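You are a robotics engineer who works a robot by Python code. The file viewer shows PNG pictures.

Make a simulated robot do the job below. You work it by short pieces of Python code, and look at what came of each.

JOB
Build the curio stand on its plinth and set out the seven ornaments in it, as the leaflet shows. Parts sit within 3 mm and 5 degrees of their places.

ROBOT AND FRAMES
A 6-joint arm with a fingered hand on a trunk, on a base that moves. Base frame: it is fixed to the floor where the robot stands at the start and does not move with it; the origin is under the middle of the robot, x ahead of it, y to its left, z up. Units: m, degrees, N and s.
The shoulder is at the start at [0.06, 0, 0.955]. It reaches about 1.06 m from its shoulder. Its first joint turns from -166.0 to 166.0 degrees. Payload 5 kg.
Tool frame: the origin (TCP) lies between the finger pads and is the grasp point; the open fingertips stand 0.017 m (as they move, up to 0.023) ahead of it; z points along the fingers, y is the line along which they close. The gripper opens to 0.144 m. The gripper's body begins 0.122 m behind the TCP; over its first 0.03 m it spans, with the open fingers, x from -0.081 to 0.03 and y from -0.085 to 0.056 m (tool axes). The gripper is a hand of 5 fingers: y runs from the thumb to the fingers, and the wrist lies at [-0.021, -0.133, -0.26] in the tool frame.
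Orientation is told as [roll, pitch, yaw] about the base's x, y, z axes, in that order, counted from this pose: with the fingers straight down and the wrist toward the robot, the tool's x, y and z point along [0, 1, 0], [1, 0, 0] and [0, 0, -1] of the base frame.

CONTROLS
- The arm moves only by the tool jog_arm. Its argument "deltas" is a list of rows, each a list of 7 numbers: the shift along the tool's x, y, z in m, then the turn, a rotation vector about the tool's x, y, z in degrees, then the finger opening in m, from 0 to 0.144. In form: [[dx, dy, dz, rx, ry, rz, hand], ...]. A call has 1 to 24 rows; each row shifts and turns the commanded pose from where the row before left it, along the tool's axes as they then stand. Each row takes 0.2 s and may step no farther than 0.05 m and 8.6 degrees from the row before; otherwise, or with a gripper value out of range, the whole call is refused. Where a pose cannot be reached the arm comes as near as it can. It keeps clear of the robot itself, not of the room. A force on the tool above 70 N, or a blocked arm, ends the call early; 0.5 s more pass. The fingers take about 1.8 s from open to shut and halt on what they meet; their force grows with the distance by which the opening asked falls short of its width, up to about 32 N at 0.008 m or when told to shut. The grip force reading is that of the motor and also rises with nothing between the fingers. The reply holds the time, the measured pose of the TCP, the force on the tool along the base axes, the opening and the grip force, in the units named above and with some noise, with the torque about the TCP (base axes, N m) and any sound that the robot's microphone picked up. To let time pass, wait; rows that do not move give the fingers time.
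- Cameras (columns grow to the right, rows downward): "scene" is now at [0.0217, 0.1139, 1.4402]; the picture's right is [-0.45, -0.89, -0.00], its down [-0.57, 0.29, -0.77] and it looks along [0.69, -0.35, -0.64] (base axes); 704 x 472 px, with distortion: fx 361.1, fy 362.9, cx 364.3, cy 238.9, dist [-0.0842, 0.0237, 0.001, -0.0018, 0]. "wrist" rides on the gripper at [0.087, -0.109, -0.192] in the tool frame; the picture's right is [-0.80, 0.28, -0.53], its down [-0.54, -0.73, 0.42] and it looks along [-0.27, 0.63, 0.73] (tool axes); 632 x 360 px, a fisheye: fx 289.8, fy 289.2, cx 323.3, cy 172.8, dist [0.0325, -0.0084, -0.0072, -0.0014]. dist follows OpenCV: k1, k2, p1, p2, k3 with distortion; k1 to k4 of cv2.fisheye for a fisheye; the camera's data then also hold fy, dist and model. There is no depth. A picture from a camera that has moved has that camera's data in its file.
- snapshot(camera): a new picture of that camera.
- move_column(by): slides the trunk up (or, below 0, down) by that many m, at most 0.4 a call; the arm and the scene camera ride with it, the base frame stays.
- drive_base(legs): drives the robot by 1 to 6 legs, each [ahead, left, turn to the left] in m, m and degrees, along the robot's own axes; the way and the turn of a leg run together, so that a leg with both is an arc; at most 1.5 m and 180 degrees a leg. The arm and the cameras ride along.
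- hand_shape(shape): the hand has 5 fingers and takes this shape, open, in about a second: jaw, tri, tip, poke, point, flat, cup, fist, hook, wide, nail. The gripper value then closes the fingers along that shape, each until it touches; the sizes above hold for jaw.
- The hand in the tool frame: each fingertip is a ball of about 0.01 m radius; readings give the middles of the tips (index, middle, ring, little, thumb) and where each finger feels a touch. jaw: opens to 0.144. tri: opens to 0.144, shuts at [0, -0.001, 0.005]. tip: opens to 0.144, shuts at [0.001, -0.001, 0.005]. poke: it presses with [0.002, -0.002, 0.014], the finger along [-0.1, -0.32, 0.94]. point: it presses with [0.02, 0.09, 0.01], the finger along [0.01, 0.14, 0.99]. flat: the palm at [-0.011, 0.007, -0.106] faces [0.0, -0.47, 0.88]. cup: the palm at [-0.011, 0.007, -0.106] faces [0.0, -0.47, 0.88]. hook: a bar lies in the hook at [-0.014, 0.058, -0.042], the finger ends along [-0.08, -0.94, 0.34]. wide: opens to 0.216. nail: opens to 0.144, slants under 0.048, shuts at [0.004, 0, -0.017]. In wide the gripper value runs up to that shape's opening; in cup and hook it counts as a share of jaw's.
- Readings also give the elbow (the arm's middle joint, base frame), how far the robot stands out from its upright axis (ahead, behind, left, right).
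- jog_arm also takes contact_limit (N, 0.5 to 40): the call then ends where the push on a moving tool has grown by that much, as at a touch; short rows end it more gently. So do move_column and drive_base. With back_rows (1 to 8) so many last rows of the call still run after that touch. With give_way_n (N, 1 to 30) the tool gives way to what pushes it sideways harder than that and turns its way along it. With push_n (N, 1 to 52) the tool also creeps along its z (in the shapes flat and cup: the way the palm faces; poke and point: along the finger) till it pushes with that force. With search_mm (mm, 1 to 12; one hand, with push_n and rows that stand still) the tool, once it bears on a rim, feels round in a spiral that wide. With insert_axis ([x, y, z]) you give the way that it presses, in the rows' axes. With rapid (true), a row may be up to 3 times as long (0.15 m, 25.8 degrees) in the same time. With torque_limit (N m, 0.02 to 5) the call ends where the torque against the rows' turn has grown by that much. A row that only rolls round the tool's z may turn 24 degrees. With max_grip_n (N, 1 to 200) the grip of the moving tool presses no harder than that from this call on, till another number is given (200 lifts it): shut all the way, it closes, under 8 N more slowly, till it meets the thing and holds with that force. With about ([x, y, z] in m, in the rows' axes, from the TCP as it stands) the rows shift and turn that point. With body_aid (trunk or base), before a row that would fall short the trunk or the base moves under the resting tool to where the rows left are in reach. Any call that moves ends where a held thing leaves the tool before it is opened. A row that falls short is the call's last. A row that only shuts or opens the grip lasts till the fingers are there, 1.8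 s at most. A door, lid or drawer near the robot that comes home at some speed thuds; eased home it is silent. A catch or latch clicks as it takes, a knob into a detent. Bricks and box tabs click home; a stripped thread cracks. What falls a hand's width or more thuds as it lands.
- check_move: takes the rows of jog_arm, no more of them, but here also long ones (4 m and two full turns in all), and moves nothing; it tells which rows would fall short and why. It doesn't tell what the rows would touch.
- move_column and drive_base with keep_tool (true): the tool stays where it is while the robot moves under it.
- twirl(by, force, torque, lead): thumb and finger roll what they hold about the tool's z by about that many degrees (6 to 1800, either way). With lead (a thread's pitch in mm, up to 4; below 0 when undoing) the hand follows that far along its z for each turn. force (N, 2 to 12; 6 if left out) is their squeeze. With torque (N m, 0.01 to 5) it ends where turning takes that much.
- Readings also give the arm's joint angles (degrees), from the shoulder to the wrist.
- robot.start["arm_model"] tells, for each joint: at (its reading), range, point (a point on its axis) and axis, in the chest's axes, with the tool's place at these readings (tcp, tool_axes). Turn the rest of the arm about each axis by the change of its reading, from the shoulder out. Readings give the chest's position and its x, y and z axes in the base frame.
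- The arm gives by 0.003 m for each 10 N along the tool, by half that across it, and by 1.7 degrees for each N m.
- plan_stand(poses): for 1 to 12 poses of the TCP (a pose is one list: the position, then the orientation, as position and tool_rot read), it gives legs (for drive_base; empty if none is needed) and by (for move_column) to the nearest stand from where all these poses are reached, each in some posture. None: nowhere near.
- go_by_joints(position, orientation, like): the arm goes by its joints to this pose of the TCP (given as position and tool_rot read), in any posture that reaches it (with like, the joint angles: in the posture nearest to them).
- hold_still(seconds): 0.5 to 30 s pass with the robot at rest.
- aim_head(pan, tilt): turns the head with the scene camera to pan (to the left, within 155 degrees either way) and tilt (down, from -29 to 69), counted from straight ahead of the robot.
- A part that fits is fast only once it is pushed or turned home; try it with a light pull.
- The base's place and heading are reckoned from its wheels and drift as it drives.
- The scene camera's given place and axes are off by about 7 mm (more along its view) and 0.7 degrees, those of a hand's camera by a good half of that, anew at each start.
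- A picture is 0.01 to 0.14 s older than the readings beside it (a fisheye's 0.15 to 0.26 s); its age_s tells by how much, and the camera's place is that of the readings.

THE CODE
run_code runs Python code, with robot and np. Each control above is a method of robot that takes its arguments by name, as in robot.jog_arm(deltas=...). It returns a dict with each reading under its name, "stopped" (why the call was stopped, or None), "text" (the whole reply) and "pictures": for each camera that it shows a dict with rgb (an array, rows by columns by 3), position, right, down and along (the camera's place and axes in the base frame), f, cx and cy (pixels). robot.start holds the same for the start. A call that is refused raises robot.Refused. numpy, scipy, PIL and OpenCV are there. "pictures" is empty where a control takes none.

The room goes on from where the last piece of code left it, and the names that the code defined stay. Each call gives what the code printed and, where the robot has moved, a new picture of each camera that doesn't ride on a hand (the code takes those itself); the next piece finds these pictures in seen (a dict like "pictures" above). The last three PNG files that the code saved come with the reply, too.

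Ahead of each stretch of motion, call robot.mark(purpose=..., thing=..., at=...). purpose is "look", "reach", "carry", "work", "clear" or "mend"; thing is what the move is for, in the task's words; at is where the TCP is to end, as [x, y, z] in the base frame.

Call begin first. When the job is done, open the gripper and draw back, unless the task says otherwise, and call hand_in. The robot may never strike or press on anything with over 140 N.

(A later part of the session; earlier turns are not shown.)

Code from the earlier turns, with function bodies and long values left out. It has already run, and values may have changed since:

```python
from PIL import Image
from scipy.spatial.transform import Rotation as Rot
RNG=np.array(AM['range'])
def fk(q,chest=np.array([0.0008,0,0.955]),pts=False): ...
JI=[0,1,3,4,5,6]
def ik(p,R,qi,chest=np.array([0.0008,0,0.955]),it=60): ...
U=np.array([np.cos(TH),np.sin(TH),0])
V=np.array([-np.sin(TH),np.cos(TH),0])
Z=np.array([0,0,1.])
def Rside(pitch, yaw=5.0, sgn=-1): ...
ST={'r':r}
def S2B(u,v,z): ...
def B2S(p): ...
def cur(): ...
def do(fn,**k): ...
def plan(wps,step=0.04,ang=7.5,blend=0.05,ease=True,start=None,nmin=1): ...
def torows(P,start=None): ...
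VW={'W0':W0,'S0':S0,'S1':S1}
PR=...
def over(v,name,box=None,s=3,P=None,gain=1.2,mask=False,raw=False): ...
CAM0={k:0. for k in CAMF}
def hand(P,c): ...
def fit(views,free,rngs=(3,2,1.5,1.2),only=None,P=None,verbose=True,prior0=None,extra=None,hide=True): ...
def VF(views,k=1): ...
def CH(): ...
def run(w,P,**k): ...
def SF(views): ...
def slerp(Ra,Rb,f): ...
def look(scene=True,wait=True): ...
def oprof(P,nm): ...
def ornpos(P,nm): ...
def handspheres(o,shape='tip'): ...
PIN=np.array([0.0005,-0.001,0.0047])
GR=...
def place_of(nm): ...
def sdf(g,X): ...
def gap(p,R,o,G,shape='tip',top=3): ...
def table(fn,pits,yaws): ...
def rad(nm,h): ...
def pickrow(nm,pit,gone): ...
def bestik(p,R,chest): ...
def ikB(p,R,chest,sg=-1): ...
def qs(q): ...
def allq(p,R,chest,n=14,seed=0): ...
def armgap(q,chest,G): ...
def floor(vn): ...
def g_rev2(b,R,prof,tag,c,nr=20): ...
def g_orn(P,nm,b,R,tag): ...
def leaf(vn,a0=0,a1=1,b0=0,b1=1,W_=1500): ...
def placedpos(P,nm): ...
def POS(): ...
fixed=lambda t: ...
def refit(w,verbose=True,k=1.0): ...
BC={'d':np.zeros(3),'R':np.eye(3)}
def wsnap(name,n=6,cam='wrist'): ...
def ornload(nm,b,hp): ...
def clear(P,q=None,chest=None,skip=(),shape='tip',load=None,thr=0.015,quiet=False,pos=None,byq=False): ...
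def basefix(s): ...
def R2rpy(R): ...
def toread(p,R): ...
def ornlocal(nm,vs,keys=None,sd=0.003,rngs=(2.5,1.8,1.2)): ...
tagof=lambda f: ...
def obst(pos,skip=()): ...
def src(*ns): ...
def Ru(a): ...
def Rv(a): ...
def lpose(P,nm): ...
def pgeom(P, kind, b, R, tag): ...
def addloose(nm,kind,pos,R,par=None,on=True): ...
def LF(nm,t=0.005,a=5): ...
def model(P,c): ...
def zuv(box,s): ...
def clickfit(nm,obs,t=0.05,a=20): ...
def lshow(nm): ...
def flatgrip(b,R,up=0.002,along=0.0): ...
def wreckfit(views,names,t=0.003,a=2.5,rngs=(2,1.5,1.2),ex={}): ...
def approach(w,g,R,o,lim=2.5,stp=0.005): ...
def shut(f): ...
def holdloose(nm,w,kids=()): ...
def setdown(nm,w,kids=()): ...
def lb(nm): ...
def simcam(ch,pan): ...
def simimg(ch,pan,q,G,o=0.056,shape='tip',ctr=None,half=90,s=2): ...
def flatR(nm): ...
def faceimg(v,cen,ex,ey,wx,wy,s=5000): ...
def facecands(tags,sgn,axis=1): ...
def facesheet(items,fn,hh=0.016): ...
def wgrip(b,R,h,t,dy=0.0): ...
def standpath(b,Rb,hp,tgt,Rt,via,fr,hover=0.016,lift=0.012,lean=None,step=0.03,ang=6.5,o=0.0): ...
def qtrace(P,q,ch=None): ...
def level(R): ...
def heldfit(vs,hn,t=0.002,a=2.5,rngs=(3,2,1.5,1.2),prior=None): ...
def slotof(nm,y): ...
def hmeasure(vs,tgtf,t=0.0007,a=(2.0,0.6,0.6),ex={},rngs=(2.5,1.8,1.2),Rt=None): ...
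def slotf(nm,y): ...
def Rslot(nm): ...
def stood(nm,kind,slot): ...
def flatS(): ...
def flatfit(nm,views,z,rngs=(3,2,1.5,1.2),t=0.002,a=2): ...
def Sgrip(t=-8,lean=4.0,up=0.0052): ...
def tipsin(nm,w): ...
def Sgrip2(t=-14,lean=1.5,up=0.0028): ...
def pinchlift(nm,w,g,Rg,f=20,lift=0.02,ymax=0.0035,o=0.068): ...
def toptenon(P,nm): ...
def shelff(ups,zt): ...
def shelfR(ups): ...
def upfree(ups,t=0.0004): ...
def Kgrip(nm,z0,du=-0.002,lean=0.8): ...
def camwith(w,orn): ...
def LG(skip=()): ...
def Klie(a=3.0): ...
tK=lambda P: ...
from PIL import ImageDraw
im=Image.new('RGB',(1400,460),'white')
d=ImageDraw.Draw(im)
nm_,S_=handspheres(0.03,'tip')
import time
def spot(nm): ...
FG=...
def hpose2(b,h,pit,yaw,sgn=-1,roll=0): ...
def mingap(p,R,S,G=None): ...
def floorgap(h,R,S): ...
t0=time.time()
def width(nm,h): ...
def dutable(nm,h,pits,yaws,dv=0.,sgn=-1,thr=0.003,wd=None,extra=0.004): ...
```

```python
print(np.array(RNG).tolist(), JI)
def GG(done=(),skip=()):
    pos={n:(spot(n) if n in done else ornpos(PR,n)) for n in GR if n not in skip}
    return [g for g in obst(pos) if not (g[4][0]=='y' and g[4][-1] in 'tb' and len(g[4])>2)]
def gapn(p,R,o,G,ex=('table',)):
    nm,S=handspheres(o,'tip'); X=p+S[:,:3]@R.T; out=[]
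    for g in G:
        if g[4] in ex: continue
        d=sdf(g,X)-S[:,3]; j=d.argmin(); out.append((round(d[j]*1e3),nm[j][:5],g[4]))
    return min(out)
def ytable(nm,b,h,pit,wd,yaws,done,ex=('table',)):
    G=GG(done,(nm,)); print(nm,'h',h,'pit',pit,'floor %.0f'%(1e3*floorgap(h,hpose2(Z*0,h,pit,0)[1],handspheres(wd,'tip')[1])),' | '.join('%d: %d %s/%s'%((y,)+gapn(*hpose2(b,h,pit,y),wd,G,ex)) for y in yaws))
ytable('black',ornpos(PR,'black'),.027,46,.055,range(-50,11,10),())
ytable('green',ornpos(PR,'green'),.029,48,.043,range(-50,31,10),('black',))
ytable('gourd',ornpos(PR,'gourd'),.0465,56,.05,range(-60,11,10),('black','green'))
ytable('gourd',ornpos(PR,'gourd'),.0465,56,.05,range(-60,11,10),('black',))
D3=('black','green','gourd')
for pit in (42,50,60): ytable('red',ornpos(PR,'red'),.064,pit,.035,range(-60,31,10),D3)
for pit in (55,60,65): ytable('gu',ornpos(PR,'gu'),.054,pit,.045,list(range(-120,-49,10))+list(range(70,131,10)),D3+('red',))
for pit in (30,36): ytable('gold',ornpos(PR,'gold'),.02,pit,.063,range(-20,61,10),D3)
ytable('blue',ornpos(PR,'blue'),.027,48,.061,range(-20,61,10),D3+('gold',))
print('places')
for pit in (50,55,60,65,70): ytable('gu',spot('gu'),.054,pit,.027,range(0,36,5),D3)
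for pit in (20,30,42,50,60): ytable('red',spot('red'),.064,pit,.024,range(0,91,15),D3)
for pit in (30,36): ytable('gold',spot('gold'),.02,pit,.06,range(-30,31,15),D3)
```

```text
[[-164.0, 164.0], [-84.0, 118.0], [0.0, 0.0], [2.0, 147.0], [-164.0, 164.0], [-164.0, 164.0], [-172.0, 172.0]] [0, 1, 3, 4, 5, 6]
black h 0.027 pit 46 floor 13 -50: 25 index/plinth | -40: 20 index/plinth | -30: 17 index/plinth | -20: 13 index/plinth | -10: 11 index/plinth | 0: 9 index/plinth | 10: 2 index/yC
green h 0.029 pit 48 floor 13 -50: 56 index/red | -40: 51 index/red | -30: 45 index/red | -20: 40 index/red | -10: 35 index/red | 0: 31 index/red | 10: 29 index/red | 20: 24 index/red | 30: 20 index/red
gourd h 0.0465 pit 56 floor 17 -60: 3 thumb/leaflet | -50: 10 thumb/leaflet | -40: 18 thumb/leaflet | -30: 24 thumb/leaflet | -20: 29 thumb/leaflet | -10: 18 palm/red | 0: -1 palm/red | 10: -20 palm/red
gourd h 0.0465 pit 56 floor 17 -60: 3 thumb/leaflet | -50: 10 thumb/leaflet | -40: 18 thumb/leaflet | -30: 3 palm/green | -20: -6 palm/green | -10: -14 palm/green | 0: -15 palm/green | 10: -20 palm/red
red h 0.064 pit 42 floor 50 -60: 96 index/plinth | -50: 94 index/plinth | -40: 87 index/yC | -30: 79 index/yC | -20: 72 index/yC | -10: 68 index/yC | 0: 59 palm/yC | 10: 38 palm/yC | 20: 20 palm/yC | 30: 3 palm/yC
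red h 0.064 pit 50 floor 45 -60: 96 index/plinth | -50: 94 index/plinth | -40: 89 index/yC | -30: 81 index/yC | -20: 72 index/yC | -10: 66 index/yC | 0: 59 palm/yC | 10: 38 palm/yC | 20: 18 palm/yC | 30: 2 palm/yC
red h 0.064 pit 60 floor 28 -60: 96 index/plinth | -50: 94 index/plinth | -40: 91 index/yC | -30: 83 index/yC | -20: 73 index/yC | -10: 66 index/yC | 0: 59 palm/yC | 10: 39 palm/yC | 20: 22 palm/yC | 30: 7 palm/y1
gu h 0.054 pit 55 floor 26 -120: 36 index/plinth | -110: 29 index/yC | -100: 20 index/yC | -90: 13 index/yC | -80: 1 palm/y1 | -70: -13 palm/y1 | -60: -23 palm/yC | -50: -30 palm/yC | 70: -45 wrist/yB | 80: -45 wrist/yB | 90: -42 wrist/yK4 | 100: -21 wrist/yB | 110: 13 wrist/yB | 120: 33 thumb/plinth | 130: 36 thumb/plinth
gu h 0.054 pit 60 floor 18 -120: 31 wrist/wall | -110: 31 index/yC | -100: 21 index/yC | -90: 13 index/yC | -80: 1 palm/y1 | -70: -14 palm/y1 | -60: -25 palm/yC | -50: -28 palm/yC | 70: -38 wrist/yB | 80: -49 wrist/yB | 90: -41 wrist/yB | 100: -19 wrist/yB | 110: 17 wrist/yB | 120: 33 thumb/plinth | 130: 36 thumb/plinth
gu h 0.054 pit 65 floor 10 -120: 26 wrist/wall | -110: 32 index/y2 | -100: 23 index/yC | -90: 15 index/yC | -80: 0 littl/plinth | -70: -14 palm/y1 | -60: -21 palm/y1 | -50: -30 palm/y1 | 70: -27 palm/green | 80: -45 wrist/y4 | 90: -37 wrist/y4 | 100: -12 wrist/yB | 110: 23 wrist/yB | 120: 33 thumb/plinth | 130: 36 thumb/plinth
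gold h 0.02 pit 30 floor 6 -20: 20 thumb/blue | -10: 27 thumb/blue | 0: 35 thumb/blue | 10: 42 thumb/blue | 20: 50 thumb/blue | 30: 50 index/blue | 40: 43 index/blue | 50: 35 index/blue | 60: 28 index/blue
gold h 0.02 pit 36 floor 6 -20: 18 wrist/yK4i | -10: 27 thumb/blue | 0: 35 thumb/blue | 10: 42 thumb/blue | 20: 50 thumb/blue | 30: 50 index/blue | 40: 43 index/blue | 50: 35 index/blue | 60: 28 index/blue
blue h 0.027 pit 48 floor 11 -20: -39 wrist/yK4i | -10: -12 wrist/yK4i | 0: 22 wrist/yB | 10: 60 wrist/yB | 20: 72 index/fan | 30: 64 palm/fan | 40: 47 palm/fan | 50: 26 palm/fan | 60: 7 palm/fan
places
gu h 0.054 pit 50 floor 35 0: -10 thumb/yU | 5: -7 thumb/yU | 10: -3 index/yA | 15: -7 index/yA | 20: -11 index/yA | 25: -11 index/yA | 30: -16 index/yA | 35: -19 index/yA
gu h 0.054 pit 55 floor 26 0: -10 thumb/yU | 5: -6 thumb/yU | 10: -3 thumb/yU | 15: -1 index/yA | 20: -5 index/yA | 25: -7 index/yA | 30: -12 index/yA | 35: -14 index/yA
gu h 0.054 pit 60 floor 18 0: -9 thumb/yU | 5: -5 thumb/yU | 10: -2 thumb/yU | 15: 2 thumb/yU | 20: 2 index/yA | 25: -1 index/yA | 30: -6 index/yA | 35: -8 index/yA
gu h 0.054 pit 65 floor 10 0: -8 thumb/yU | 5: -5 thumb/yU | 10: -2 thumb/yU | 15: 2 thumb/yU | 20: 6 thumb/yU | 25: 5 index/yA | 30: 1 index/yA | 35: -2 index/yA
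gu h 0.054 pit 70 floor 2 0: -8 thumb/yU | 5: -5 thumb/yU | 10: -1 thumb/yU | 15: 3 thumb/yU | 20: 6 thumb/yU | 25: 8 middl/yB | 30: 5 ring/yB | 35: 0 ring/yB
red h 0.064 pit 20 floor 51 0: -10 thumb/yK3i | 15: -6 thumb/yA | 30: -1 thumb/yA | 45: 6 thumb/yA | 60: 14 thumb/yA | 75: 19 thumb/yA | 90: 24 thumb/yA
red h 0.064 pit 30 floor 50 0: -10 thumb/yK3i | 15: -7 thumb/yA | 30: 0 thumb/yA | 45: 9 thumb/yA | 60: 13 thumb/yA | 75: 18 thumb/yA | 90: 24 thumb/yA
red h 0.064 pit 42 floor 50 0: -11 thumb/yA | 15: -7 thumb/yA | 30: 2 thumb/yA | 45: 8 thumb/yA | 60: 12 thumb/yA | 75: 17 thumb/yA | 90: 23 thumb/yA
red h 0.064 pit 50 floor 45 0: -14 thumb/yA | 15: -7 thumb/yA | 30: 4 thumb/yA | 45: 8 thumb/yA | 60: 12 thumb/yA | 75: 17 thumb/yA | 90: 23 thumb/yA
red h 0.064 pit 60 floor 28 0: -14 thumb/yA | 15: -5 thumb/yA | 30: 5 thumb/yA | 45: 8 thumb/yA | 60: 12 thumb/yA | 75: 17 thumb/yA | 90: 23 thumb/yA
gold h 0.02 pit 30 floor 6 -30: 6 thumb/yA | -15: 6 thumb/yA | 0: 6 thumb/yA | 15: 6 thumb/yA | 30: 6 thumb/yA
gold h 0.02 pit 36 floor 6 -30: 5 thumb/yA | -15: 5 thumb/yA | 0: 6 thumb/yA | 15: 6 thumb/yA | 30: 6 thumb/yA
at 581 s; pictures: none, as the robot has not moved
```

```python
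KP={}
KP['bk_p']=hpose2(ornpos(PR,'black'),.027,46,-20); KP['bk_s']=hpose2(spot('black')-U*0.038,.027,46,3); KP['bk_u']=hpose2(spot('black')-U*0.024,.02,46,0)
KP['gr_p']=hpose2(ornpos(PR,'green'),.029,48,-10); KP['gr_s']=hpose2(spot('green')-U*0.031,.029,48,-2)
KP['go_p']=hpose2(ornpos(PR,'gourd'),.0465,56,-20); KP['go_s']=hpose2(spot('gourd')-U*0.026,.0465,56,-2); KP['go_u']=hpose2(spot('gourd')-U*0.024,.02,48,0)
KP['rd_p']=hpose2(ornpos(PR,'red'),.064,42,0); KP['rd_s']=hpose2(spot('red'),.064,42,52)
KP['gu_pL']=hpose2(ornpos(PR,'gu'),.054,66,-100); KP['gu_pR']=hpose2(ornpos(PR,'gu'),.054,66,118); KP['gu_s']=hpose2(spot('gu'),.054,66,22)
KP['gd_p']=hpose2(ornpos(PR,'gold'),.02,33,15); KP['gd_s']=hpose2(spot('gold'),.02,33,0)
KP['bl_p']=hpose2(ornpos(PR,'blue'),.027,48,12); KP['bl_s']=hpose2(spot('blue')-U*0.021+V*0.006,.027,48,-15)
def both(p,R,ch):
    out={}
    for q5,q6,q7 in ((60,-50,40),(-60,50,100),(130,-50,0),(-100,50,150),(-30,-50,100),(50,50,-40),(-120,-50,-120),(120,50,-120)):
        if (q6>0) in out: continue
        q,e=ik(p,R,[-np.degrees(np.arctan2(p[1]-ch[1],p[0]-ch[0]-.06)),20,0,100,q5,q6,q7],ch,30)
        if e<1e-3: out.setdefault(q[5]>0,q)
    return out
t0=time.time()
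for ch in ([-0.015,-0.256,0.96],[-0.15,0,1.11],[-0.15,-0.25,1.11],[-0.1,-0.42,1.11]):
    print(ch)
    for k,(p,R) in KP.items():
        o=both(p,R,np.array(ch)); print('  ',k,'A',np.round(o[True])[JI].astype(int) if True in o else None,'B',np.round(o[False])[JI].astype(int) if False in o else None)
print(time.time()-t0)
```

```text
[-0.015, -0.256, 0.96]
   bk_p A [-48  23 108 -82  97 163] B [-48  23 108 157 -97  43]
   bk_s A [-34 -11 145 -92  65 165] B [-34 -11 145 123 -65  21]
   bk_u A [-34  -6 141 -92  67 167] B [-34  -6 141 125 -67  24]
   gr_p A [-54  33  92 -86  99 158] B [-54  33  92 155 -99  39]
   gr_s A None B None
   go_p A [-45  61  47 -98 113 141] B [ -45   61   47  156 -113   36]
   go_s A None B None
   go_u A None B None
   rd_p A [-43  22 101 -83  82 149] B [-43  22 101 144 -82  15]
   rd_s A [ 36 -10 117  41  52 -33] B None
   gu_pL A None B None
   gu_pR A [ 23  56  59  25 119 -85] B None
   gu_s A None B None
   gd_p A [ 38  22 104  22   9  18] B [  38   22  104 -153   -9 -158]
   gd_s A [-21 -14 111 -72  84 105] B [-21 -14 111 157 -84 -27]
   bl_p A [ 34  25 105 147  11 -94] B [ 34  25 105 -28 -11  91]
   bl_s A [-24 -15 130 -86  81 145] B [-24 -15 130 140 -81  11]
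[-0.15, 0, 1.11]
   bk_p A None B [-14  38 111 115 -64  39]
   bk_s A None B [ 14  25 130  48 -40  52]
   bk_u A None B [ 11  27 127  56 -42  49]
   gr_p A None B [-25  41 105 116 -65  39]
   gr_s A None B [ 34  35 112  25 -29  58]
   go_p A [-22  67  57 -95  79 163] B [-22  67  57 130 -79  28]
   go_s A None B [ 24  30 124  33 -46  70]
   go_u A None B [ 24  31 121  36 -37  57]
   rd_p A [ -12   36  104 -100   48  170] B [-12  36 104 105 -48  16]
   rd_s A [ 47  41  72  45  59 -49] B [  47   41   72 -104  -59  162]
   gu_pL A None B None
   gu_pR A None B None
   gu_s A [  28   21  129  145   50 -107] B [ 28  21 129  -9 -50  99]
   gd_p A None B None
   gd_s A [ 15  11 106 -62  37 110] B [ 15  11 106 137 -37 -51]
   bl_p A None B None
   bl_s A None B [ 15  17 118  92 -39  15]
[-0.15, -0.25, 1.11]
   bk_p A [-38  50  87 -85  85 170] B [-38  50  87 145 -85  39]
   bk_s A None B [-22  27 127  96 -55  42]
   bk_u A None B [-23  30 122 100 -57  41]
   gr_p A [-45  59  70 -87  88 162] B [-45  59  70 144 -88  33]
   gr_s A None B [  3  27 127  68 -46  48]
   go_p A None B None
   go_s A None B [-11  28 130  79 -59  61]
   go_u A None B [-10  29 127  81 -52  48]
   rd_p A [-35  49  80 -85  70 155] B [-35  49  80 134 -70  14]
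   rd_s A [ 28  17 108  68  34 -50] B [ 28  17 108 -95 -34 147]
   gu_pL A None B None
   gu_pR A None B None
   gu_s A None B [-10  17 136  44 -54  76]
   gd_p A [ 31  51  79 -44   4  91] B [ 31  51  79 138  -4 -87]
   gd_s A [-15  11 106 -73  63 125] B [-15  11 106 141 -63 -21]
   bl_p A None B [ 27  56  77   7 -12  61]
   bl_s A [-16  17 117 -94  65 169] B [-16  17 117 121 -65  24]
[-0.1, -0.42, 1.11]
   bk_p A [-52  63  62 -83 105 157] B [ -52   63   62  163 -105   44]
   bk_s A None B [-45  32 117 122 -68  41]
   bk_u A None B [-44  35 112 126 -70  41]
   gr_p A None B None
   gr_s A None B [-22  25 131  97 -59  49]
   go_p A None B None
   go_s A None B [-36  30 126 108 -70  60]
   go_u A None B [-34  30 124 110 -64  47]
   rd_p A [-48  62  56 -83  89 144] B [-48  62  56 150 -89  16]
   rd_s A [  9   3 126  91  16 -54] B [  9   3 126 -81 -16 135]
   gu_pL A None B None
   gu_pR A [  9  80  36  41 101 -72] B [   9   80   36  -77 -101  170]
   gu_s A None B [-37  19 132  79 -64  66]
   gd_p A None B [ 18  36 106  57 -17  11]
   gd_s A [-35  15 101 -76  82 130] B [-35  15 101 151 -82  -4]
   bl_p A None B [ 14  43 102  37 -29  49]
   bl_s A [-37  21 111 -88  83 166] B [-37  21 111 140 -83  34]
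4.895065069198608
at 581 s; pictures: none, as the robot has not moved
```

```python
Gall=GG(D3+('red',),('gu',)); Gn=[g for g in Gall if g[4]!='table']
def marg(q): return min(np.min(q[JI]-np.array(RNG)[JI,0]),np.min(np.array(RNG)[JI,1]-q[JI]))
t0=time.time()
for yaw,ys in ((-92,(0.3,0.15,0.0)),(-100,(0.3,0.15)),(118,(-0.5,-0.6,-0.7)),(128,(-0.5,-0.6,-0.7))):
    p,R=hpose2(ornpos(PR,'gu'),.054,66,yaw)
    for x in (-0.15,0.0):
        for y in ys:
            for z in (0.96,1.15):
                ch=np.array([x,y,z]); o=both(p,R,ch)
                print(yaw,ch,' '.join('%s %s gap %s'%('A' if k else 'B',np.round(q)[JI].astype(int),armgap(q,ch,Gn)) for k,q in o.items()))
print(time.time()-t0)
```

```text
-92 [-0.15  0.3   0.96] 
-92 [-0.15  0.3   1.15] 
-92 [-0.15  0.15  0.96] 
-92 [-0.15  0.15  1.15] 
-92 [-0.15  0.    0.96] 
-92 [-0.15  0.    1.15] 
-92 [0.   0.3  0.96] 
-92 [0.   0.3  1.15] 
-92 [0.   0.15 0.96] A [  11   64   45 -113  134  142] gap (111, 'wristj', 'rack')
-92 [0.   0.15 1.15] A [  11   86   32 -106  127  155] gap (111, 'wristj', 'rack')
-92 [0.   0.   0.96] A [  -1   61   51 -118  151  138] gap (79, 'fore', 'yA')
-92 [0.   0.   1.15] A [  -1   81   42 -105  138  158] gap (88, 'fore', 'yA')
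-100 [-0.15  0.3   0.96] 
-100 [-0.15  0.3   1.15] 
-100 [-0.15  0.15  0.96] 
-100 [-0.15  0.15  1.15] 
-100 [0.   0.3  0.96] 
-100 [0.   0.3  1.15] 
-100 [0.   0.15 0.96] 
-100 [0.   0.15 1.15] 
118 [-0.15 -0.5   0.96] 
118 [-0.15 -0.5   1.15] 
118 [-0.15 -0.6   0.96] 
118 [-0.15 -0.6   1.15] 
118 [-0.15 -0.7   0.96] 
118 [-0.15 -0.7   1.15] 
118 [ 0.   -0.5   0.96] B [  3  44  81 -77 -91 159] gap (45, 'fore', 'yB') A [  3  44  81  49  91 -75] gap (45, 'fore', 'yB')
118 [ 0.   -0.5   1.15] B [  3  64  75 -75 -88 143] gap (49, 'wristj', 'yB') A [  3  64  75  54  88 -88] gap (49, 'wristj', 'yB')
118 [ 0.   -0.6   0.96] B [ -6  45  80 -76 -82 157] gap (49, 'wristj', 'yB') A [ -6  45  80  57  82 -70] gap (49, 'wristj', 'yB')
118 [ 0.   -0.6   1.15] B [ -6  65  74 -71 -80 142] gap (49, 'wristj', 'yB') A [ -6  65  75  63  80 -84] gap (49, 'wristj', 'yB')
118 [ 0.   -0.7   0.96] B [-15  47  76 -75 -74 158] gap (49, 'wristj', 'yB') A [-15  47  76  64  74 -63] gap (49, 'wristj', 'yB')
118 [ 0.   -0.7   1.15] B [-15  67  69 -68 -73 142] gap (49, 'wristj', 'yB') A [-15  67  69  71  73 -78] gap (49, 'wristj', 'yB')
128 [-0.15 -0.5   0.96] 
128 [-0.15 -0.5   1.15] 
128 [-0.15 -0.6   0.96] 
128 [-0.15 -0.6   1.15] 
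128 [-0.15 -0.7   0.96] 
128 [-0.15 -0.7   1.15] 
128 [ 0.   -0.5   0.96] B [   2   52   67  -77 -103  168] gap (43, 'fore', 'yK4i') A [  2  52  67  38 103 -77] gap (43, 'fore', 'yK4i')
128 [ 0.   -0.5   1.15] B [  2  71  60 -78 -98 154] gap (60, 'fore', 'yK4i') A [  2  71  60  42  98 -86] gap (60, 'fore', 'yK4i')
128 [ 0.   -0.6   0.96] B [ -6  53  66 -77 -94 167] gap (57, 'fore', 'yB') A [ -6  53  66  46  94 -70] gap (57, 'fore', 'yB')
128 [ 0.   -0.6   1.15] B [ -6  72  59 -76 -90 153] gap (69, 'fore', 'yK4i') A [ -6  72  59  50  90 -81] gap (69, 'fore', 'yK4i')
128 [ 0.   -0.7   0.96] B [-14  56  60 -78 -86 168] gap (67, 'fore', 'yB') A [-14  56  60  52  86 -62] gap (67, 'fore', 'yB')
128 [ 0.   -0.7   1.15] B [-14  76  52 -75 -83 155] gap (73, 'wristj', 'blue') A [-14  76  52  57  83 -73] gap (73, 'wristj', 'blue')
3.8746161460876465
at 581 s; pictures: none, as the robot has not moved
```

```python
KP['gu_pR']=hpose2(ornpos(PR,'gu'),.054,66,122); KP['rd_s']=hpose2(spot('red'),.064,42,50); KP['bl_u']=hpose2(spot('blue')-U*0.026+V*0.007,.022,48,-15)
KP['gr_u']=hpose2(spot('green')-U*0.019,.018,48,0)
def ikb(p,R,ch,seed=None):
    for s in ([seed] if seed is not None else [])+[[0,20,0,100,60,-50,40],[0,20,0,100,130,-50,0],[0,40,0,80,-70,-80,150]]:
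        s=np.array(s,float); s[0]=-np.degrees(np.arctan2(p[1]-ch[1],p[0]-ch[0]-.06)); q,e=ik(p,R,s,ch,25)
        if e<1e-3 and q[5]<0: return q
def standscore(keys,ch,seeds):
    m=99; worst=None
    for k in keys:
        q=ikb(*KP[k],ch,seeds.get(k))
        if q is None: return -99,k
        seeds[k]=q; s=min(marg(q),-q[5]-8)
        if s<m: m,worst=s,k
    return m,worst
t0=time.time(); seeds={}; out=[]
for x in (-0.15,-0.1,-0.05,0.0):
    for y in (-0.35,-0.45,-0.55,-0.65):
        for z in (1.03,1.1,1.17):
            out.append((standscore(['gu_pR','gu_s','gd_p','gd_s','bl_p','bl_s','bl_u'],np.array([x,y,z]),seeds),x,y,z))
for o in sorted(out,key=lambda o:-o[0][0])[:8]: print(o)
out=[]
for x in (-0.2,-0.15,-0.1,-0.05):
    for y in (0.05,-0.05,-0.12,-0.2):
        for z in (1.03,1.1,1.17):
            out.append((standscore(['go_p','bk_p','bk_s','bk_u','gr_p','gr_s','gr_u','go_s','go_u','rd_p','rd_s'],np.array([x,y,z]),seeds),x,y,z))
for o in sorted(out,key=lambda o:-o[0][0])[:8]: print(o)
print(time.time()-t0)
```

```text
((np.float64(13.361548029344362), 'gu_s'), -0.05, -0.45, 1.17)
((np.float64(9.022114976457686), 'gd_s'), -0.05, -0.45, 1.1)
((np.float64(7.828609582501542), 'gu_s'), 0.0, -0.45, 1.17)
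((np.float64(6.563980405500985), 'gd_s'), -0.05, -0.55, 1.17)
((np.float64(6.240313058830623), 'gu_s'), 0.0, -0.45, 1.1)
((np.float64(4.827505026901406), 'gd_s'), 0.0, -0.55, 1.17)
((np.float64(4.126059896294322), 'gd_s'), -0.05, -0.45, 1.03)
((np.float64(2.980902000135927), 'gu_s'), -0.05, -0.35, 1.17)
((np.float64(17.319549247452272), 'bk_s'), -0.15, -0.05, 1.17)
((np.float64(14.725503857362725), 'bk_s'), -0.15, -0.12, 1.1)
((np.float64(13.473338483072666), 'bk_s'), -0.1, 0.05, 1.17)
((np.float64(13.170161049664586), 'rd_s'), -0.15, 0.05, 1.17)
((np.float64(12.92443432172027), 'rd_s'), -0.15, -0.05, 1.1)
((np.float64(9.810088689261619), 'rd_s'), -0.1, 0.05, 1.1)
((np.float64(9.111432197946243), 'bk_s'), -0.1, -0.05, 1.17)
((np.float64(8.853283397912719), 'bk_s'), -0.1, -0.12, 1.17)
6.24996542930603
at 581 s; pictures: none, as the robot has not moved
```

```python
seenb=[]
for k,c in VW.items():
    r_=c.get('r',{}); x=r_.get('robot x, y, heading')
    if x is not None:
        key=(round(x[0],2),round(x[1],2),round(r_['chest position'][2],2),tuple(np.round(r_.get('head pan, tilt',[0,0]))))
        if not seenb or seenb[-1][1][:2]!=key[:2] or seenb[-1][1][3]!=key[3]: seenb.append((k,key))
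print(seenb); print(BC); print(ST['r']['trunk travel left (down, up)'],ST['r']['chest position'])
ch=np.array([-0.15,-0.05,1.16]); qs=np.array(ST['r']['joint angles'])
p,R=KP['bk_p']; ph_=p-R[:,2]*0.05+Z*0.05; qe=ikb(ph_,R,ch); print(qs,np.round(qe))
Q=[qs+(qe-qs)*a for a in np.linspace(0,1,25)]
for q in Q[::2]:
    p_,R_=fk(q,ch); print(np.round(q[JI]).astype(int),np.round(B2S(p_),3),np.round(B2S(R_[:,2]),2))
clear([(q,0.06) for q in Q],chest=ch,byq=True,thr=0.12)
```

```text
[('W0', (0.0, -0.0, 0.95, (np.float64(-27.0), np.float64(40.0)))), ('W1', (0.0, -0.0, 0.95, (np.float64(-8.0), np.float64(36.0)))), ('S93', (-0.15, -0.0, 1.11, (np.float64(-8.0), np.float64(36.0)))), ('S96', (-0.01, -0.1, 1.11, (np.float64(-8.0), np.float64(36.0)))), ('S122', (-0.02, -0.25, 1.11, (np.float64(-8.0), np.float64(36.0))))]
{'d': array([ 0.0017, -0.0017,  0.    ]), 'R': array([[ 1.    ,  0.0015,  0.    ],
       [-0.0015,  1.    ,  0.    ],
       [ 0.    ,  0.    ,  1.    ]])}
[-0.368, 0.222] [-0.0151, -0.2566, 0.9599]
[  3.  -11.7   0.  103.9  -9.6  60.2 -26.8] [-22.  32.   0. 115. 125. -69.  39.]
[  3 -12 104 -10  60 -27] [ 0.413 -0.071  1.277] [-0.  0. -1.]
[  1  -8 105   2  49 -21] [ 0.461 -0.026  1.265] [ 0.09  0.15 -0.98]
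[ -1  -4 106  13  39 -16] [0.505 0.012 1.257] [ 0.18  0.29 -0.94]
[ -3  -1 107  24  28 -10] [0.545 0.041 1.249] [ 0.27  0.41 -0.87]
[ -5   3 108  35  17  -5] [0.581 0.058 1.238] [ 0.37  0.5  -0.79]
[ -8   6 108  46   6   1] [0.611 0.063 1.222] [ 0.46  0.54 -0.7 ]
[-10  10 109  57  -5   6] [0.634 0.056 1.197] [ 0.56  0.53 -0.63]
[-12  14 110  69 -15  12] [0.646 0.04  1.165] [ 0.65  0.47 -0.59]
[-14  17 111  80 -26  17] [0.646 0.017 1.125] [ 0.73  0.38 -0.57]
[-16  21 112  91 -37  23] [ 0.633 -0.01   1.079] [ 0.77  0.25 -0.58]
[-18  25 113 102 -48  28] [ 0.604 -0.039  1.033] [ 0.78  0.09 -0.61]
[-20  28 114 113 -59  34] [ 0.561 -0.067  0.99 ] [ 0.75 -0.07 -0.66]
[-22  32 115 125 -69  39] [ 0.507 -0.092  0.954] [ 0.68 -0.24 -0.69]
n 25 ik err 0.0000 q end [-22  32   0 115 125 -69  39] q4 103..114 q5 -9..124 q6 -69..60 q7 -26..39 max step 5 | index/yC 33@24, index/yU 39@24, index/y1 44@24, index/yUb 46@24, index/y1t 47@24, index/yA 52@22, palm/yA 60@22, index/yUt 61@22, index/yK1b 65@22, index/yK1 65@22, thumb/green 65@22, thumb/black 66@24, index/black 67@24, palm/yK1 68@22, palm/yU 68@22, palm/yK1i 70@22, index/yK1i 70@21, middle/yA 71@21, thumb/red 72@23, middle/yU 72@23, palm/yK1b 73@21, palm/yUt 74@22, middle/yC 75@24, index/red 77@21, ring/yA 78@20, middle/yK1 80@21, index/plinth 82@24, little/yA 83@19, middle/yK1i 83@21, middle/yUt 83@21, middle/yK1b 83@21, ring/yU 85@21, middle/y1 87@24, ring/yK1 87@20, middle/yUb 88@23, ring/yC 89@23, ring/yUt 89@20, ring/yK1b 89@20, ring/yK1i 89@20, little/yU 90@20, little/yK1 92@19, index/y1b 92@24, middle/y1t 92@23, little/yUt 93@19, little/yK1b 94@19, little/yK1i 94@19, thumb/table 98@24, index/table 100@24, ring/y1 101@23, ring/black 102@23, little/yC 103@22, ring/yUb 103@23, middle/black 105@23, little/table 105@24, ring/y1t 105@23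, palm/yC 108@22, little/black 108@22, thumb/yC 110@24, ring/table 112@24, little/y1 115@22, ring/green 116@21, little/yUb 117@22, thumb/yU 119@24, middle/red 119@21, little/y1t 119@22, thumb/y1 119@24, ring/red 120@20
at 581 s; pictures: none, as the robot has not moved
```

```python
p,R=cur()
robot.mark(purpose='clear',thing='top shelf',at=[float(x) for x in p+Z*0.2])
r=do(robot.move_column,by=0.2)
x,y,hd=r['robot x, y, heading']; print(x,y,hd,r['chest position'])
p,R=cur(); assert p[2]>1.2
robot.mark(purpose='reach',thing='black jar',at=[float(x) for x in KP['bk_p'][0]])
r=do(robot.drive_base,legs=[[-0.15-x,-0.05-y,0]]); print(r['robot x, y, heading'],r['chest position'])
r=do(robot.hand_shape,shape='tip'); ST['o']=0.144
ST['r']=robot.hold_still(seconds=0.5); wsnap('S190a',cam='scene'); basefix('S190a')
vs=look(wait=False); w=vs[0]
fit(vs,{**SF([vs[1]]),**VF([w])},rngs=(2.5,1.5,1.2),prior0=CAM0,only=fixed)
over(vs[1],'b.png',s=2); over(w,'a.png',s=2)
```

```text
t 583.6 stop None S [ 0.5314 -0.2874  1.2736] rot [0.3, 0.4, 5.6] F [-0.4, -0.8, 0.6] T [-0.02, 0.03, -0.03] open 0.0809 grip 0.2 q [2.9, -11.7, 0.0, 103.9, -9.7, 60.3, -26.7]
-0.0172 -0.252 0.1 [-0.0141, -0.2572, 1.1594]
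t 585.7 stop None S [ 0.4121 -0.0727  1.2739] rot [0.2, 0.3, 5.5] F [-0.4, -0.2, 0.6] T [0.02, 0.0, -0.02] open 0.0809 grip 0.1 q [3.1, -11.3, 0.0, 103.6, -9.5, 60.3, -27.0]
[-0.154, -0.0514, 0.2] [-0.1526, -0.0509, 1.1575]
t 586.6 stop None S [ 0.412  -0.0729  1.274 ] rot [0.2, 0.3, 5.5] F [0.2, 0.0, 0.1] T [0.01, -0.02, 0.02] open 0.1339 grip 0.0 q [3.1, -11.3, 0.0, 103.6, -9.5, 60.3, -27.0]
S190a:750/0.21 extra  
rot deg [ 0.06  0.06 -0.07] shift at stand mm [-1.  -2.9 -0.2]
W190:445/0.36 extra  
   scores [270, 272] corr [ 0.5 -1.5  1.3  1.3 -1.2  0.4]
W190:448/0.38 S190:756/0.22 extra
at 591 s; pictures: scene, b.png, a.png
```

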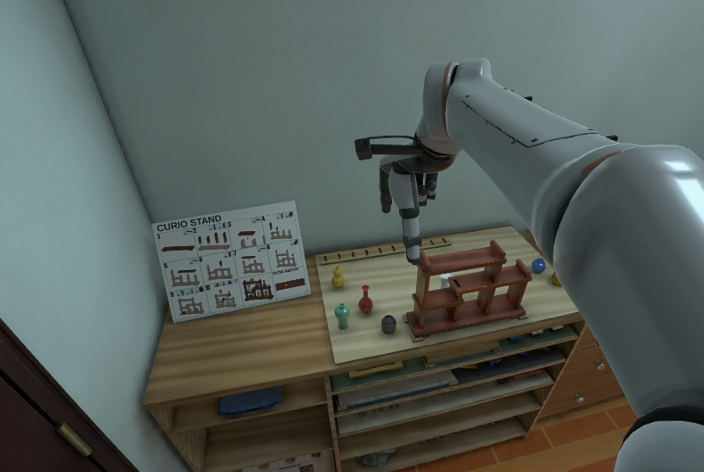

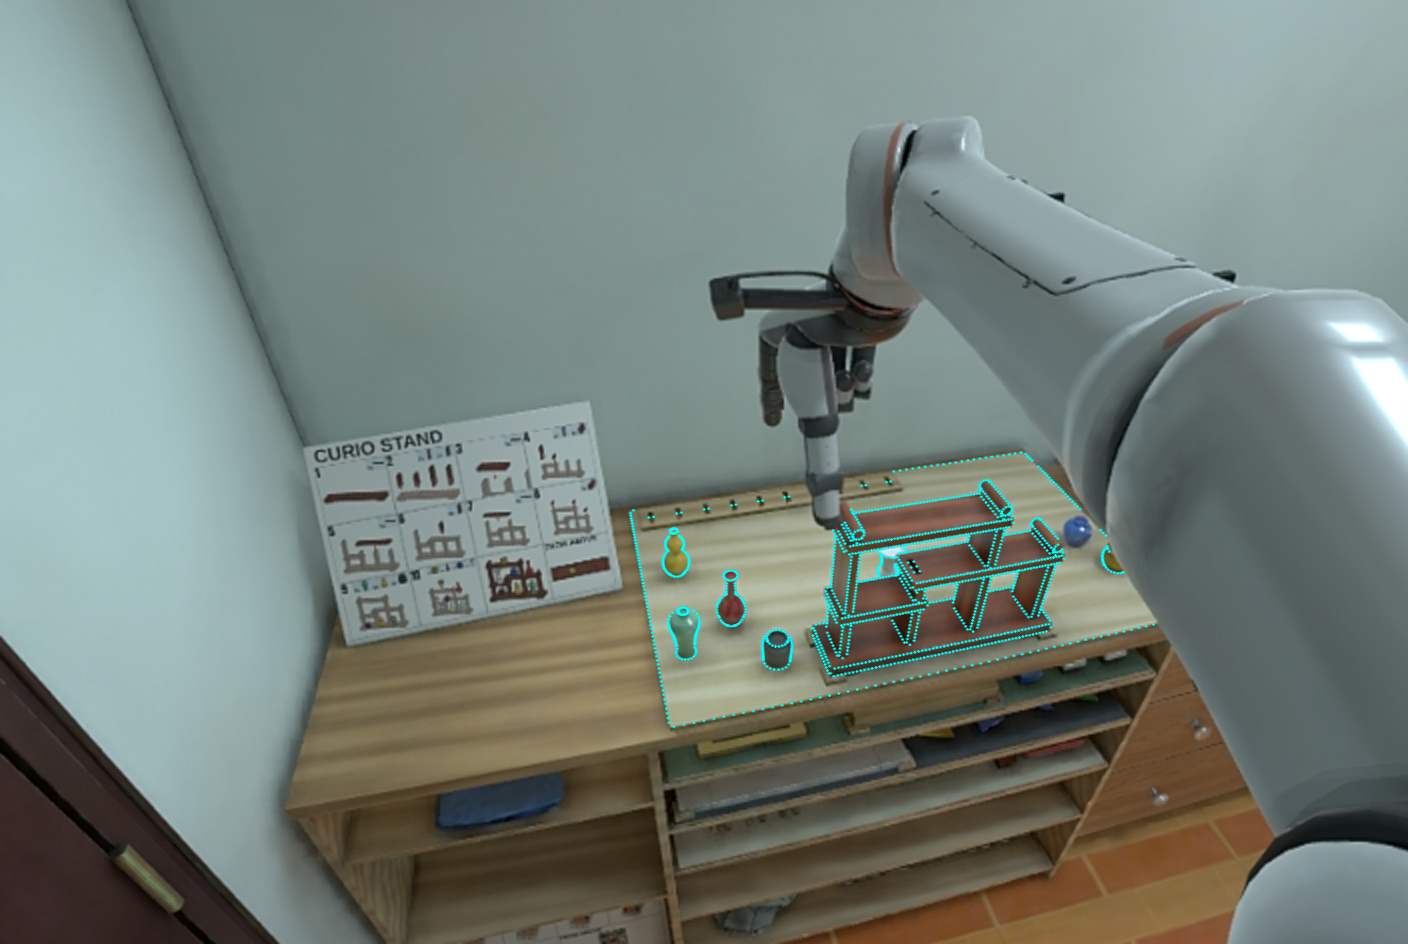

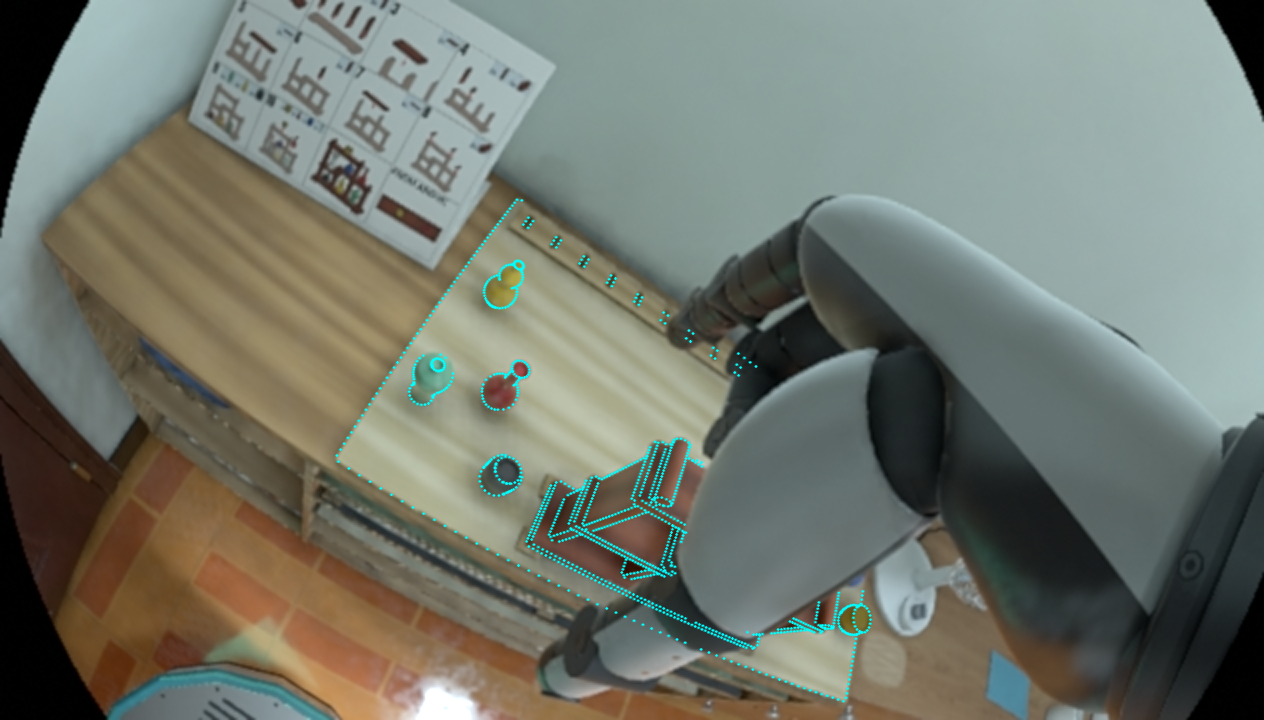

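```python
ch=CH(); qs=np.array(ST['r']['joint angles'])
pB,RB=KP['bk_p']
qe=ikb(S2B(0.42,-0.06,1.10),RB,ch); print(qs,np.round(qe))
def jrows(qs,qe,ch,os_,oe,step=0.042,ang=7.8):
    A=np.linspace(0,1,401); X=[fk(qs+(qe-qs)*a,ch) for a in A]
    s=np.r_[0,np.cumsum([max(np.linalg.norm(b[0]-a[0])/step,np.degrees(Rot.from_matrix(b[1]@a[1].T).magnitude())/ang) for a,b in zip(X,X[1:])])]
    ac=qs[5]/(qs[5]-qe[5]); sc=np.interp(ac,A,s)
    n1=int(np.ceil(sc-0.5+0.5)); n2=int(np.ceil(s[-1]-sc-0.5))
    w1=np.ones(n1); w1[0]=.5
    ss=np.r_[np.cumsum(w1)/w1.sum()*(sc-0.5),np.linspace(sc+0.5,s[-1],n2+1)]
    aa=np.interp(ss,s,A); Q=[qs+(qe-qs)*a for a in aa]
    return Q,[fk(q,ch)+(os_+(oe-os_)*min(1,a*1.5),) for q,a in zip(Q,aa)]
Q,Pj=jrows(qs,qe,ch,0.13,0.058)
for q,(p_,R_,o) in zip(Q,Pj): print(np.round(q[JI]).astype(int),np.round(B2S(p_),3))
clear([(q,0.1) for q in Q],chest=ch,byq=True,thr=0.11)
rows=torows(Pj,start=fk(qs,ch)); print(len(rows)); print(robot.check_move(deltas=rows)['text'])
```

```text
[  3.1 -11.3   0.  103.6  -9.5  60.3 -27. ] [-30.   6.   0. 125. 141. -82.  30.]
[  2 -11 104  -6  57 -26] [ 0.425 -0.057  1.274]
[  1 -10 105   2  50 -23] [ 0.452 -0.024  1.277]
[ -1  -9 106  10  42 -20] [0.478 0.007 1.282]
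[ -3  -8 107  18  34 -17] [0.502 0.034 1.29 ]
[ -5  -7 109  26  27 -14] [0.523 0.055 1.298]
[ -7  -6 110  34  19 -10] [0.542 0.071 1.305]
[ -8  -5 111  42  11  -7] [0.558 0.079 1.311]
[-10  -4 112  50   4  -4] [0.572 0.082 1.313]
[-12  -3 113  58  -4  -1] [0.583 0.08  1.312]
[-14  -3 114  66 -11   1] [0.591 0.073 1.306]
[-15  -2 115  73 -18   4] [0.594 0.063 1.296]
[-17  -1 116  81 -25   7] [0.594 0.05  1.281]
[-19   0 118  89 -33  10] [0.589 0.035 1.262]
[-20   1 119  96 -40  13] [0.579 0.019 1.24 ]
[-22   2 120 104 -47  16] [0.563 0.002 1.215]
[-24   3 121 112 -55  19] [ 0.542 -0.013  1.189]
[-26   4 122 120 -62  22] [ 0.516 -0.028  1.163]
[-27   4 123 127 -69  25] [ 0.487 -0.041  1.139]
[-29   5 124 134 -76  27] [ 0.454 -0.051  1.118]
[-30   6 125 141 -82  30] [ 0.42 -0.06  1.1 ]
n 20 ik err 0.0000 q end [-30   6   0 125 141 -82  30] q4 104..124 q5 -5..141 q6 -82..56 q7 -25..29 max step 8 | index/yA 85@18, index/yK1i 85@17, index/yK1 87@18, index/yU 98@18, index/yK1b 99@17, index/yUt 104@17
20
every row is in reach
fingertips at the last pose, as now bent (base frame): [[0.407, -0.105, 1.098], [0.372, -0.006, 1.137], [0.349, 0.006, 1.13], [0.332, 0.012, 1.123], [0.448, 0.055, 1.099]]
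at 593 s; pictures: scene
```

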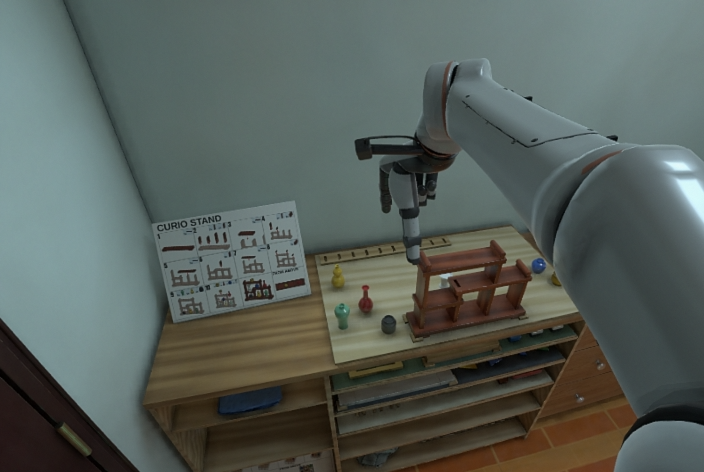

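```python
r=do(robot.jog_arm,deltas=rows[:13]); ST['o']=rows[12][6]; print(np.round(Q[12]))
```

```text
t 598.9 stop None S [0.5899 0.0338 1.2624] rot [62.6, -3.2, -59.7] F [0.0, -0.8, -0.1] T [-0.01, 0.02, -0.02] open 0.0593 grip 0.1 q [-18.4, 0.0, 0.0, 117.5, 88.2, -32.6, 10.4]
    {"joints allow a turn about the tool's z of": [40.0, -280.0]}
[-19.   0.   0. 118.  89. -33.  10.]
at 599 s; pictures: scene
```

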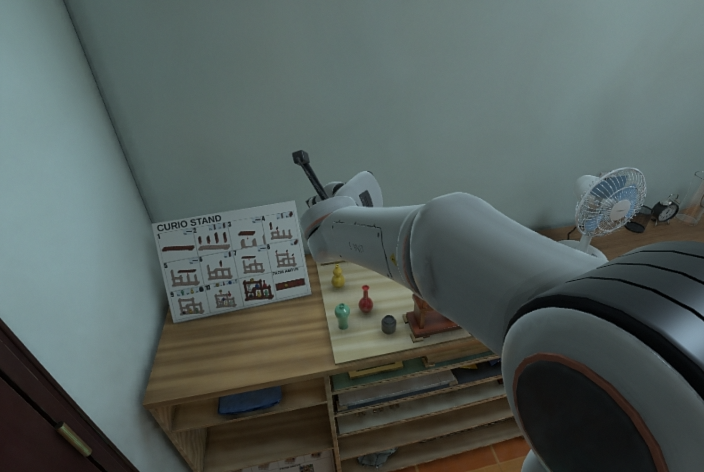

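```python
def curS():
    p,R=cur(); return BC['R']@p+BC['d'],BC['R']@R
GP={'black':(.027,46),'green':(.029,48),'gourd':(.0465,56),'red':(.064,42),'gu':(.054,66),'gold':(.02,33),'blue':(.027,48)}
def flat(R): d=R[:,2].copy(); d[2]=0; return d/np.linalg.norm(d)
pB,RB=hpose2(ornpos(PR,'black'),*GP['black'],-24)
hv=pB-flat(RB)*0.04+Z*0.02
st=curS()
P=plan([(S2B(0.50,-0.04,1.07),slerp(st[1],RB,0.85),0.06),(hv+Z*0.04-flat(RB)*0.015,RB,0.06),(hv,RB,0.06)],start=st,blend=0.06,step=0.04)
q,best,em=clear(P,thr=0.06)
clear([(pB,RB,0.058)],q,thr=0.03)
if em<1e-3 and min(v[0] for v in best.values())>0.012:
    r=run(st,P)
    vs=look(); w=vs[0]
    ornlocal('black',vs); print(np.round([PR['blacku'],PR['blackv']],4))
    over(w,'a.png',s=2,gain=1.4)
```

```text
n 12 ik err 0.0000 q end [-24  42   0 110 126 -71  46] q4 109..120 q5 91..131 q6 -75..-36 q7 11..45 max step 9 | thumb/black 29@11, index/black 29@11, thumb/table 33@11, index/plinth 35@11, index/table 35@11, index/yC 46@10, index/y1 47@11, ring/table 48@11, little/table 48@11, index/y1b 56@11, thumb/green 58@11, index/yU 59@10
n 1 ik err 0.0000 q end [-21  47   0 103 124 -70  43] q4 102..102 q5 124..124 q6 -69..-69 q7 43..43 max step 0 | thumb/black 9@0, index/black 10@0, thumb/table 13@0, index/plinth 14@0, little/table 15@0, index/table 15@0, index/y1 24@0, middle/black 24@0, ring/table 26@0, index/yC 29@0, index/y1b 30@0
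t 601.8 stop None S [ 0.5027 -0.0846  0.8902] rot [46.1, 0.0, -108.4] F [0.3, 0.4, 1.1] T [-0.01, 0.02, 0.0] open 0.0594 grip 0.1 q [-23.9, 41.4, 0.0, 110.0, 126.4, -71.0, 46.0]
    {"joints allow a turn about the tool's z of": [60.0, -250.0]}
W191:799/0.41 extra  
   scores [506, 505] corr [-1.2  3.4 -0.2  0.8  1.4 -1.8]
W191:63/0.62 S191:0/0.00 extra  blacku 543.8±0.1, blackv -105.1±0.1
[ 0.5438 -0.1051]
at 602 s; pictures: scene, a.png
```

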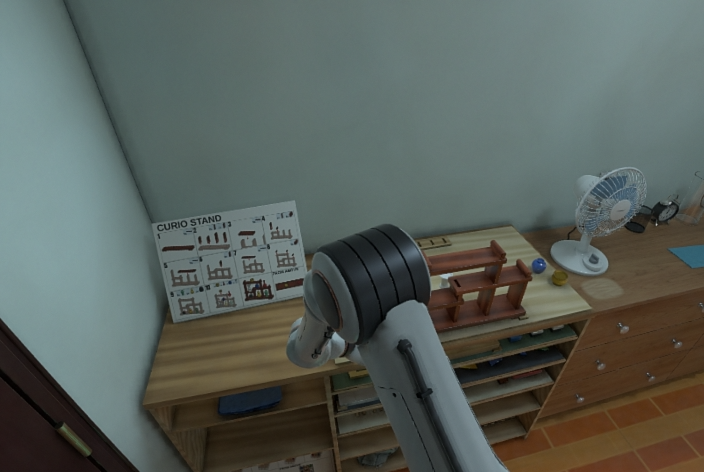

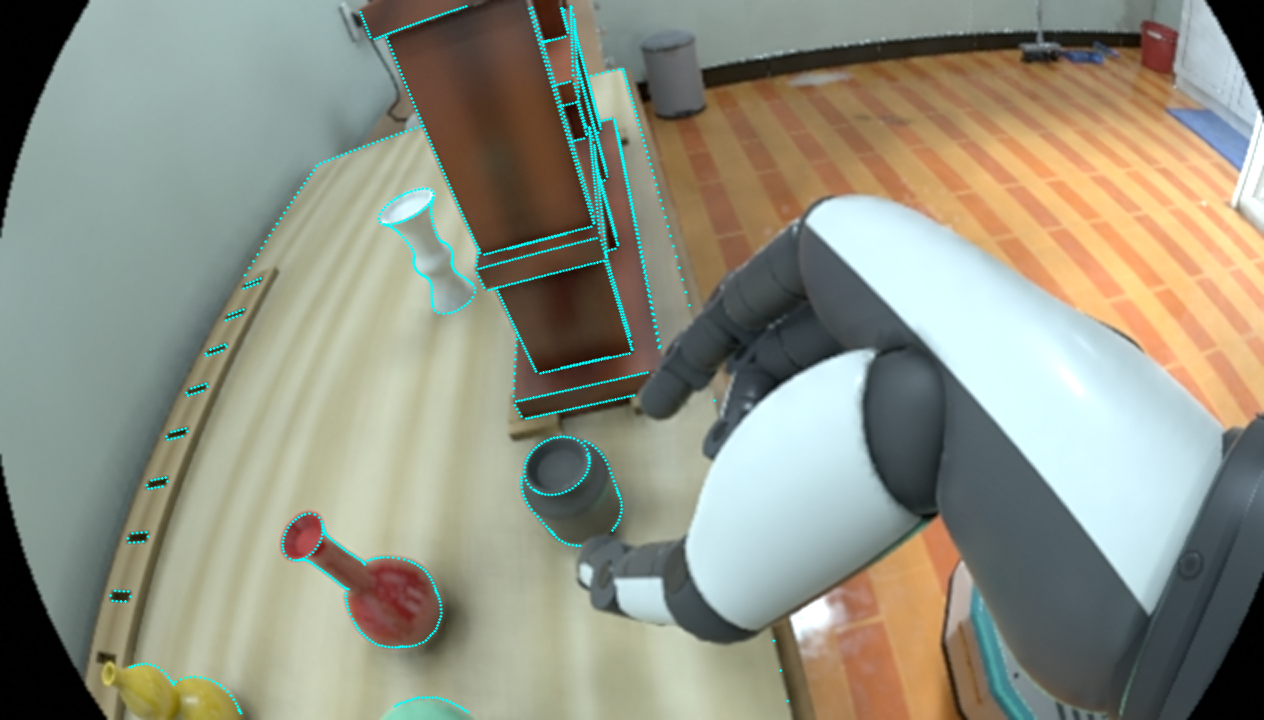

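```python
def tipsorn(b,w,tag=''):
    ph,Rh=hand(PR,VW[w]); tips=np.array(VW[w]['r']['fingertips'])[[0,4]]; X=ph+tips@Rh.T-b; f=flat(Rh); l=np.cross(Z,f)
    T=np.c_[X@f,X@l,X[:,2]]; print(tag,'tips (ahead,left,up) index, thumb',np.round(T*1e3,1).tolist(),'mid',np.round(T.mean(0)*1e3,1),VW[w]['r'].get('touch'),VW[w]['r'].get('mean force')); return T
over(w,'b.png',box=(245,205,330,290),s=7,raw=True,gain=1.8)
b=ornpos(PR,'black'); g,Rg=hpose2(b,*GP['black'],-24); g=g-flat(Rg)*0.001
ph,Rh=hand(PR,VW[w])
P=plan([(g-flat(Rg)*0.018+Z*0.003,Rg,0.058),(g,Rg,0.056)],start=(ph,Rh),step=0.012,blend=0.01)
r=run(w,P)
vs=look(scene=False); w=vs[0]; ornlocal('black',vs); T=tipsorn(ornpos(PR,'black'),w)
over(w,'a.png',box=(250,170,390,320),s=4,raw=True,gain=1.6)
```

```text
t 603.6 stop None S [ 0.5372 -0.1003  0.8682] rot [46.2, -0.2, -108.5] F [-0.7, -0.5, 1.0] T [0.0, -0.01, 0.0] open 0.0574 grip 0.1 q [-21.1, 46.9, 0.0, 103.6, 124.1, -69.9, 44.4]
    {"joints allow a turn about the tool's z of": [60.0, -250.0]}
W192:471/0.34 extra  
   scores [312, 312] corr [-1.5  1.2 -2.4  0.6  0.  -1.3]
W192:69/0.51 extra  blacku 543.6±0.1, blackv -105.3±0.1
 tips (ahead,left,up) index, thumb [[-1.7, -38.7, 25.3], [-2.0, 38.6, 25.8]] mid [-1.9 -0.  25.5] None [-0.26, 0.34, 0.36]
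at 604 s; pictures: scene, b.png, a.png
```

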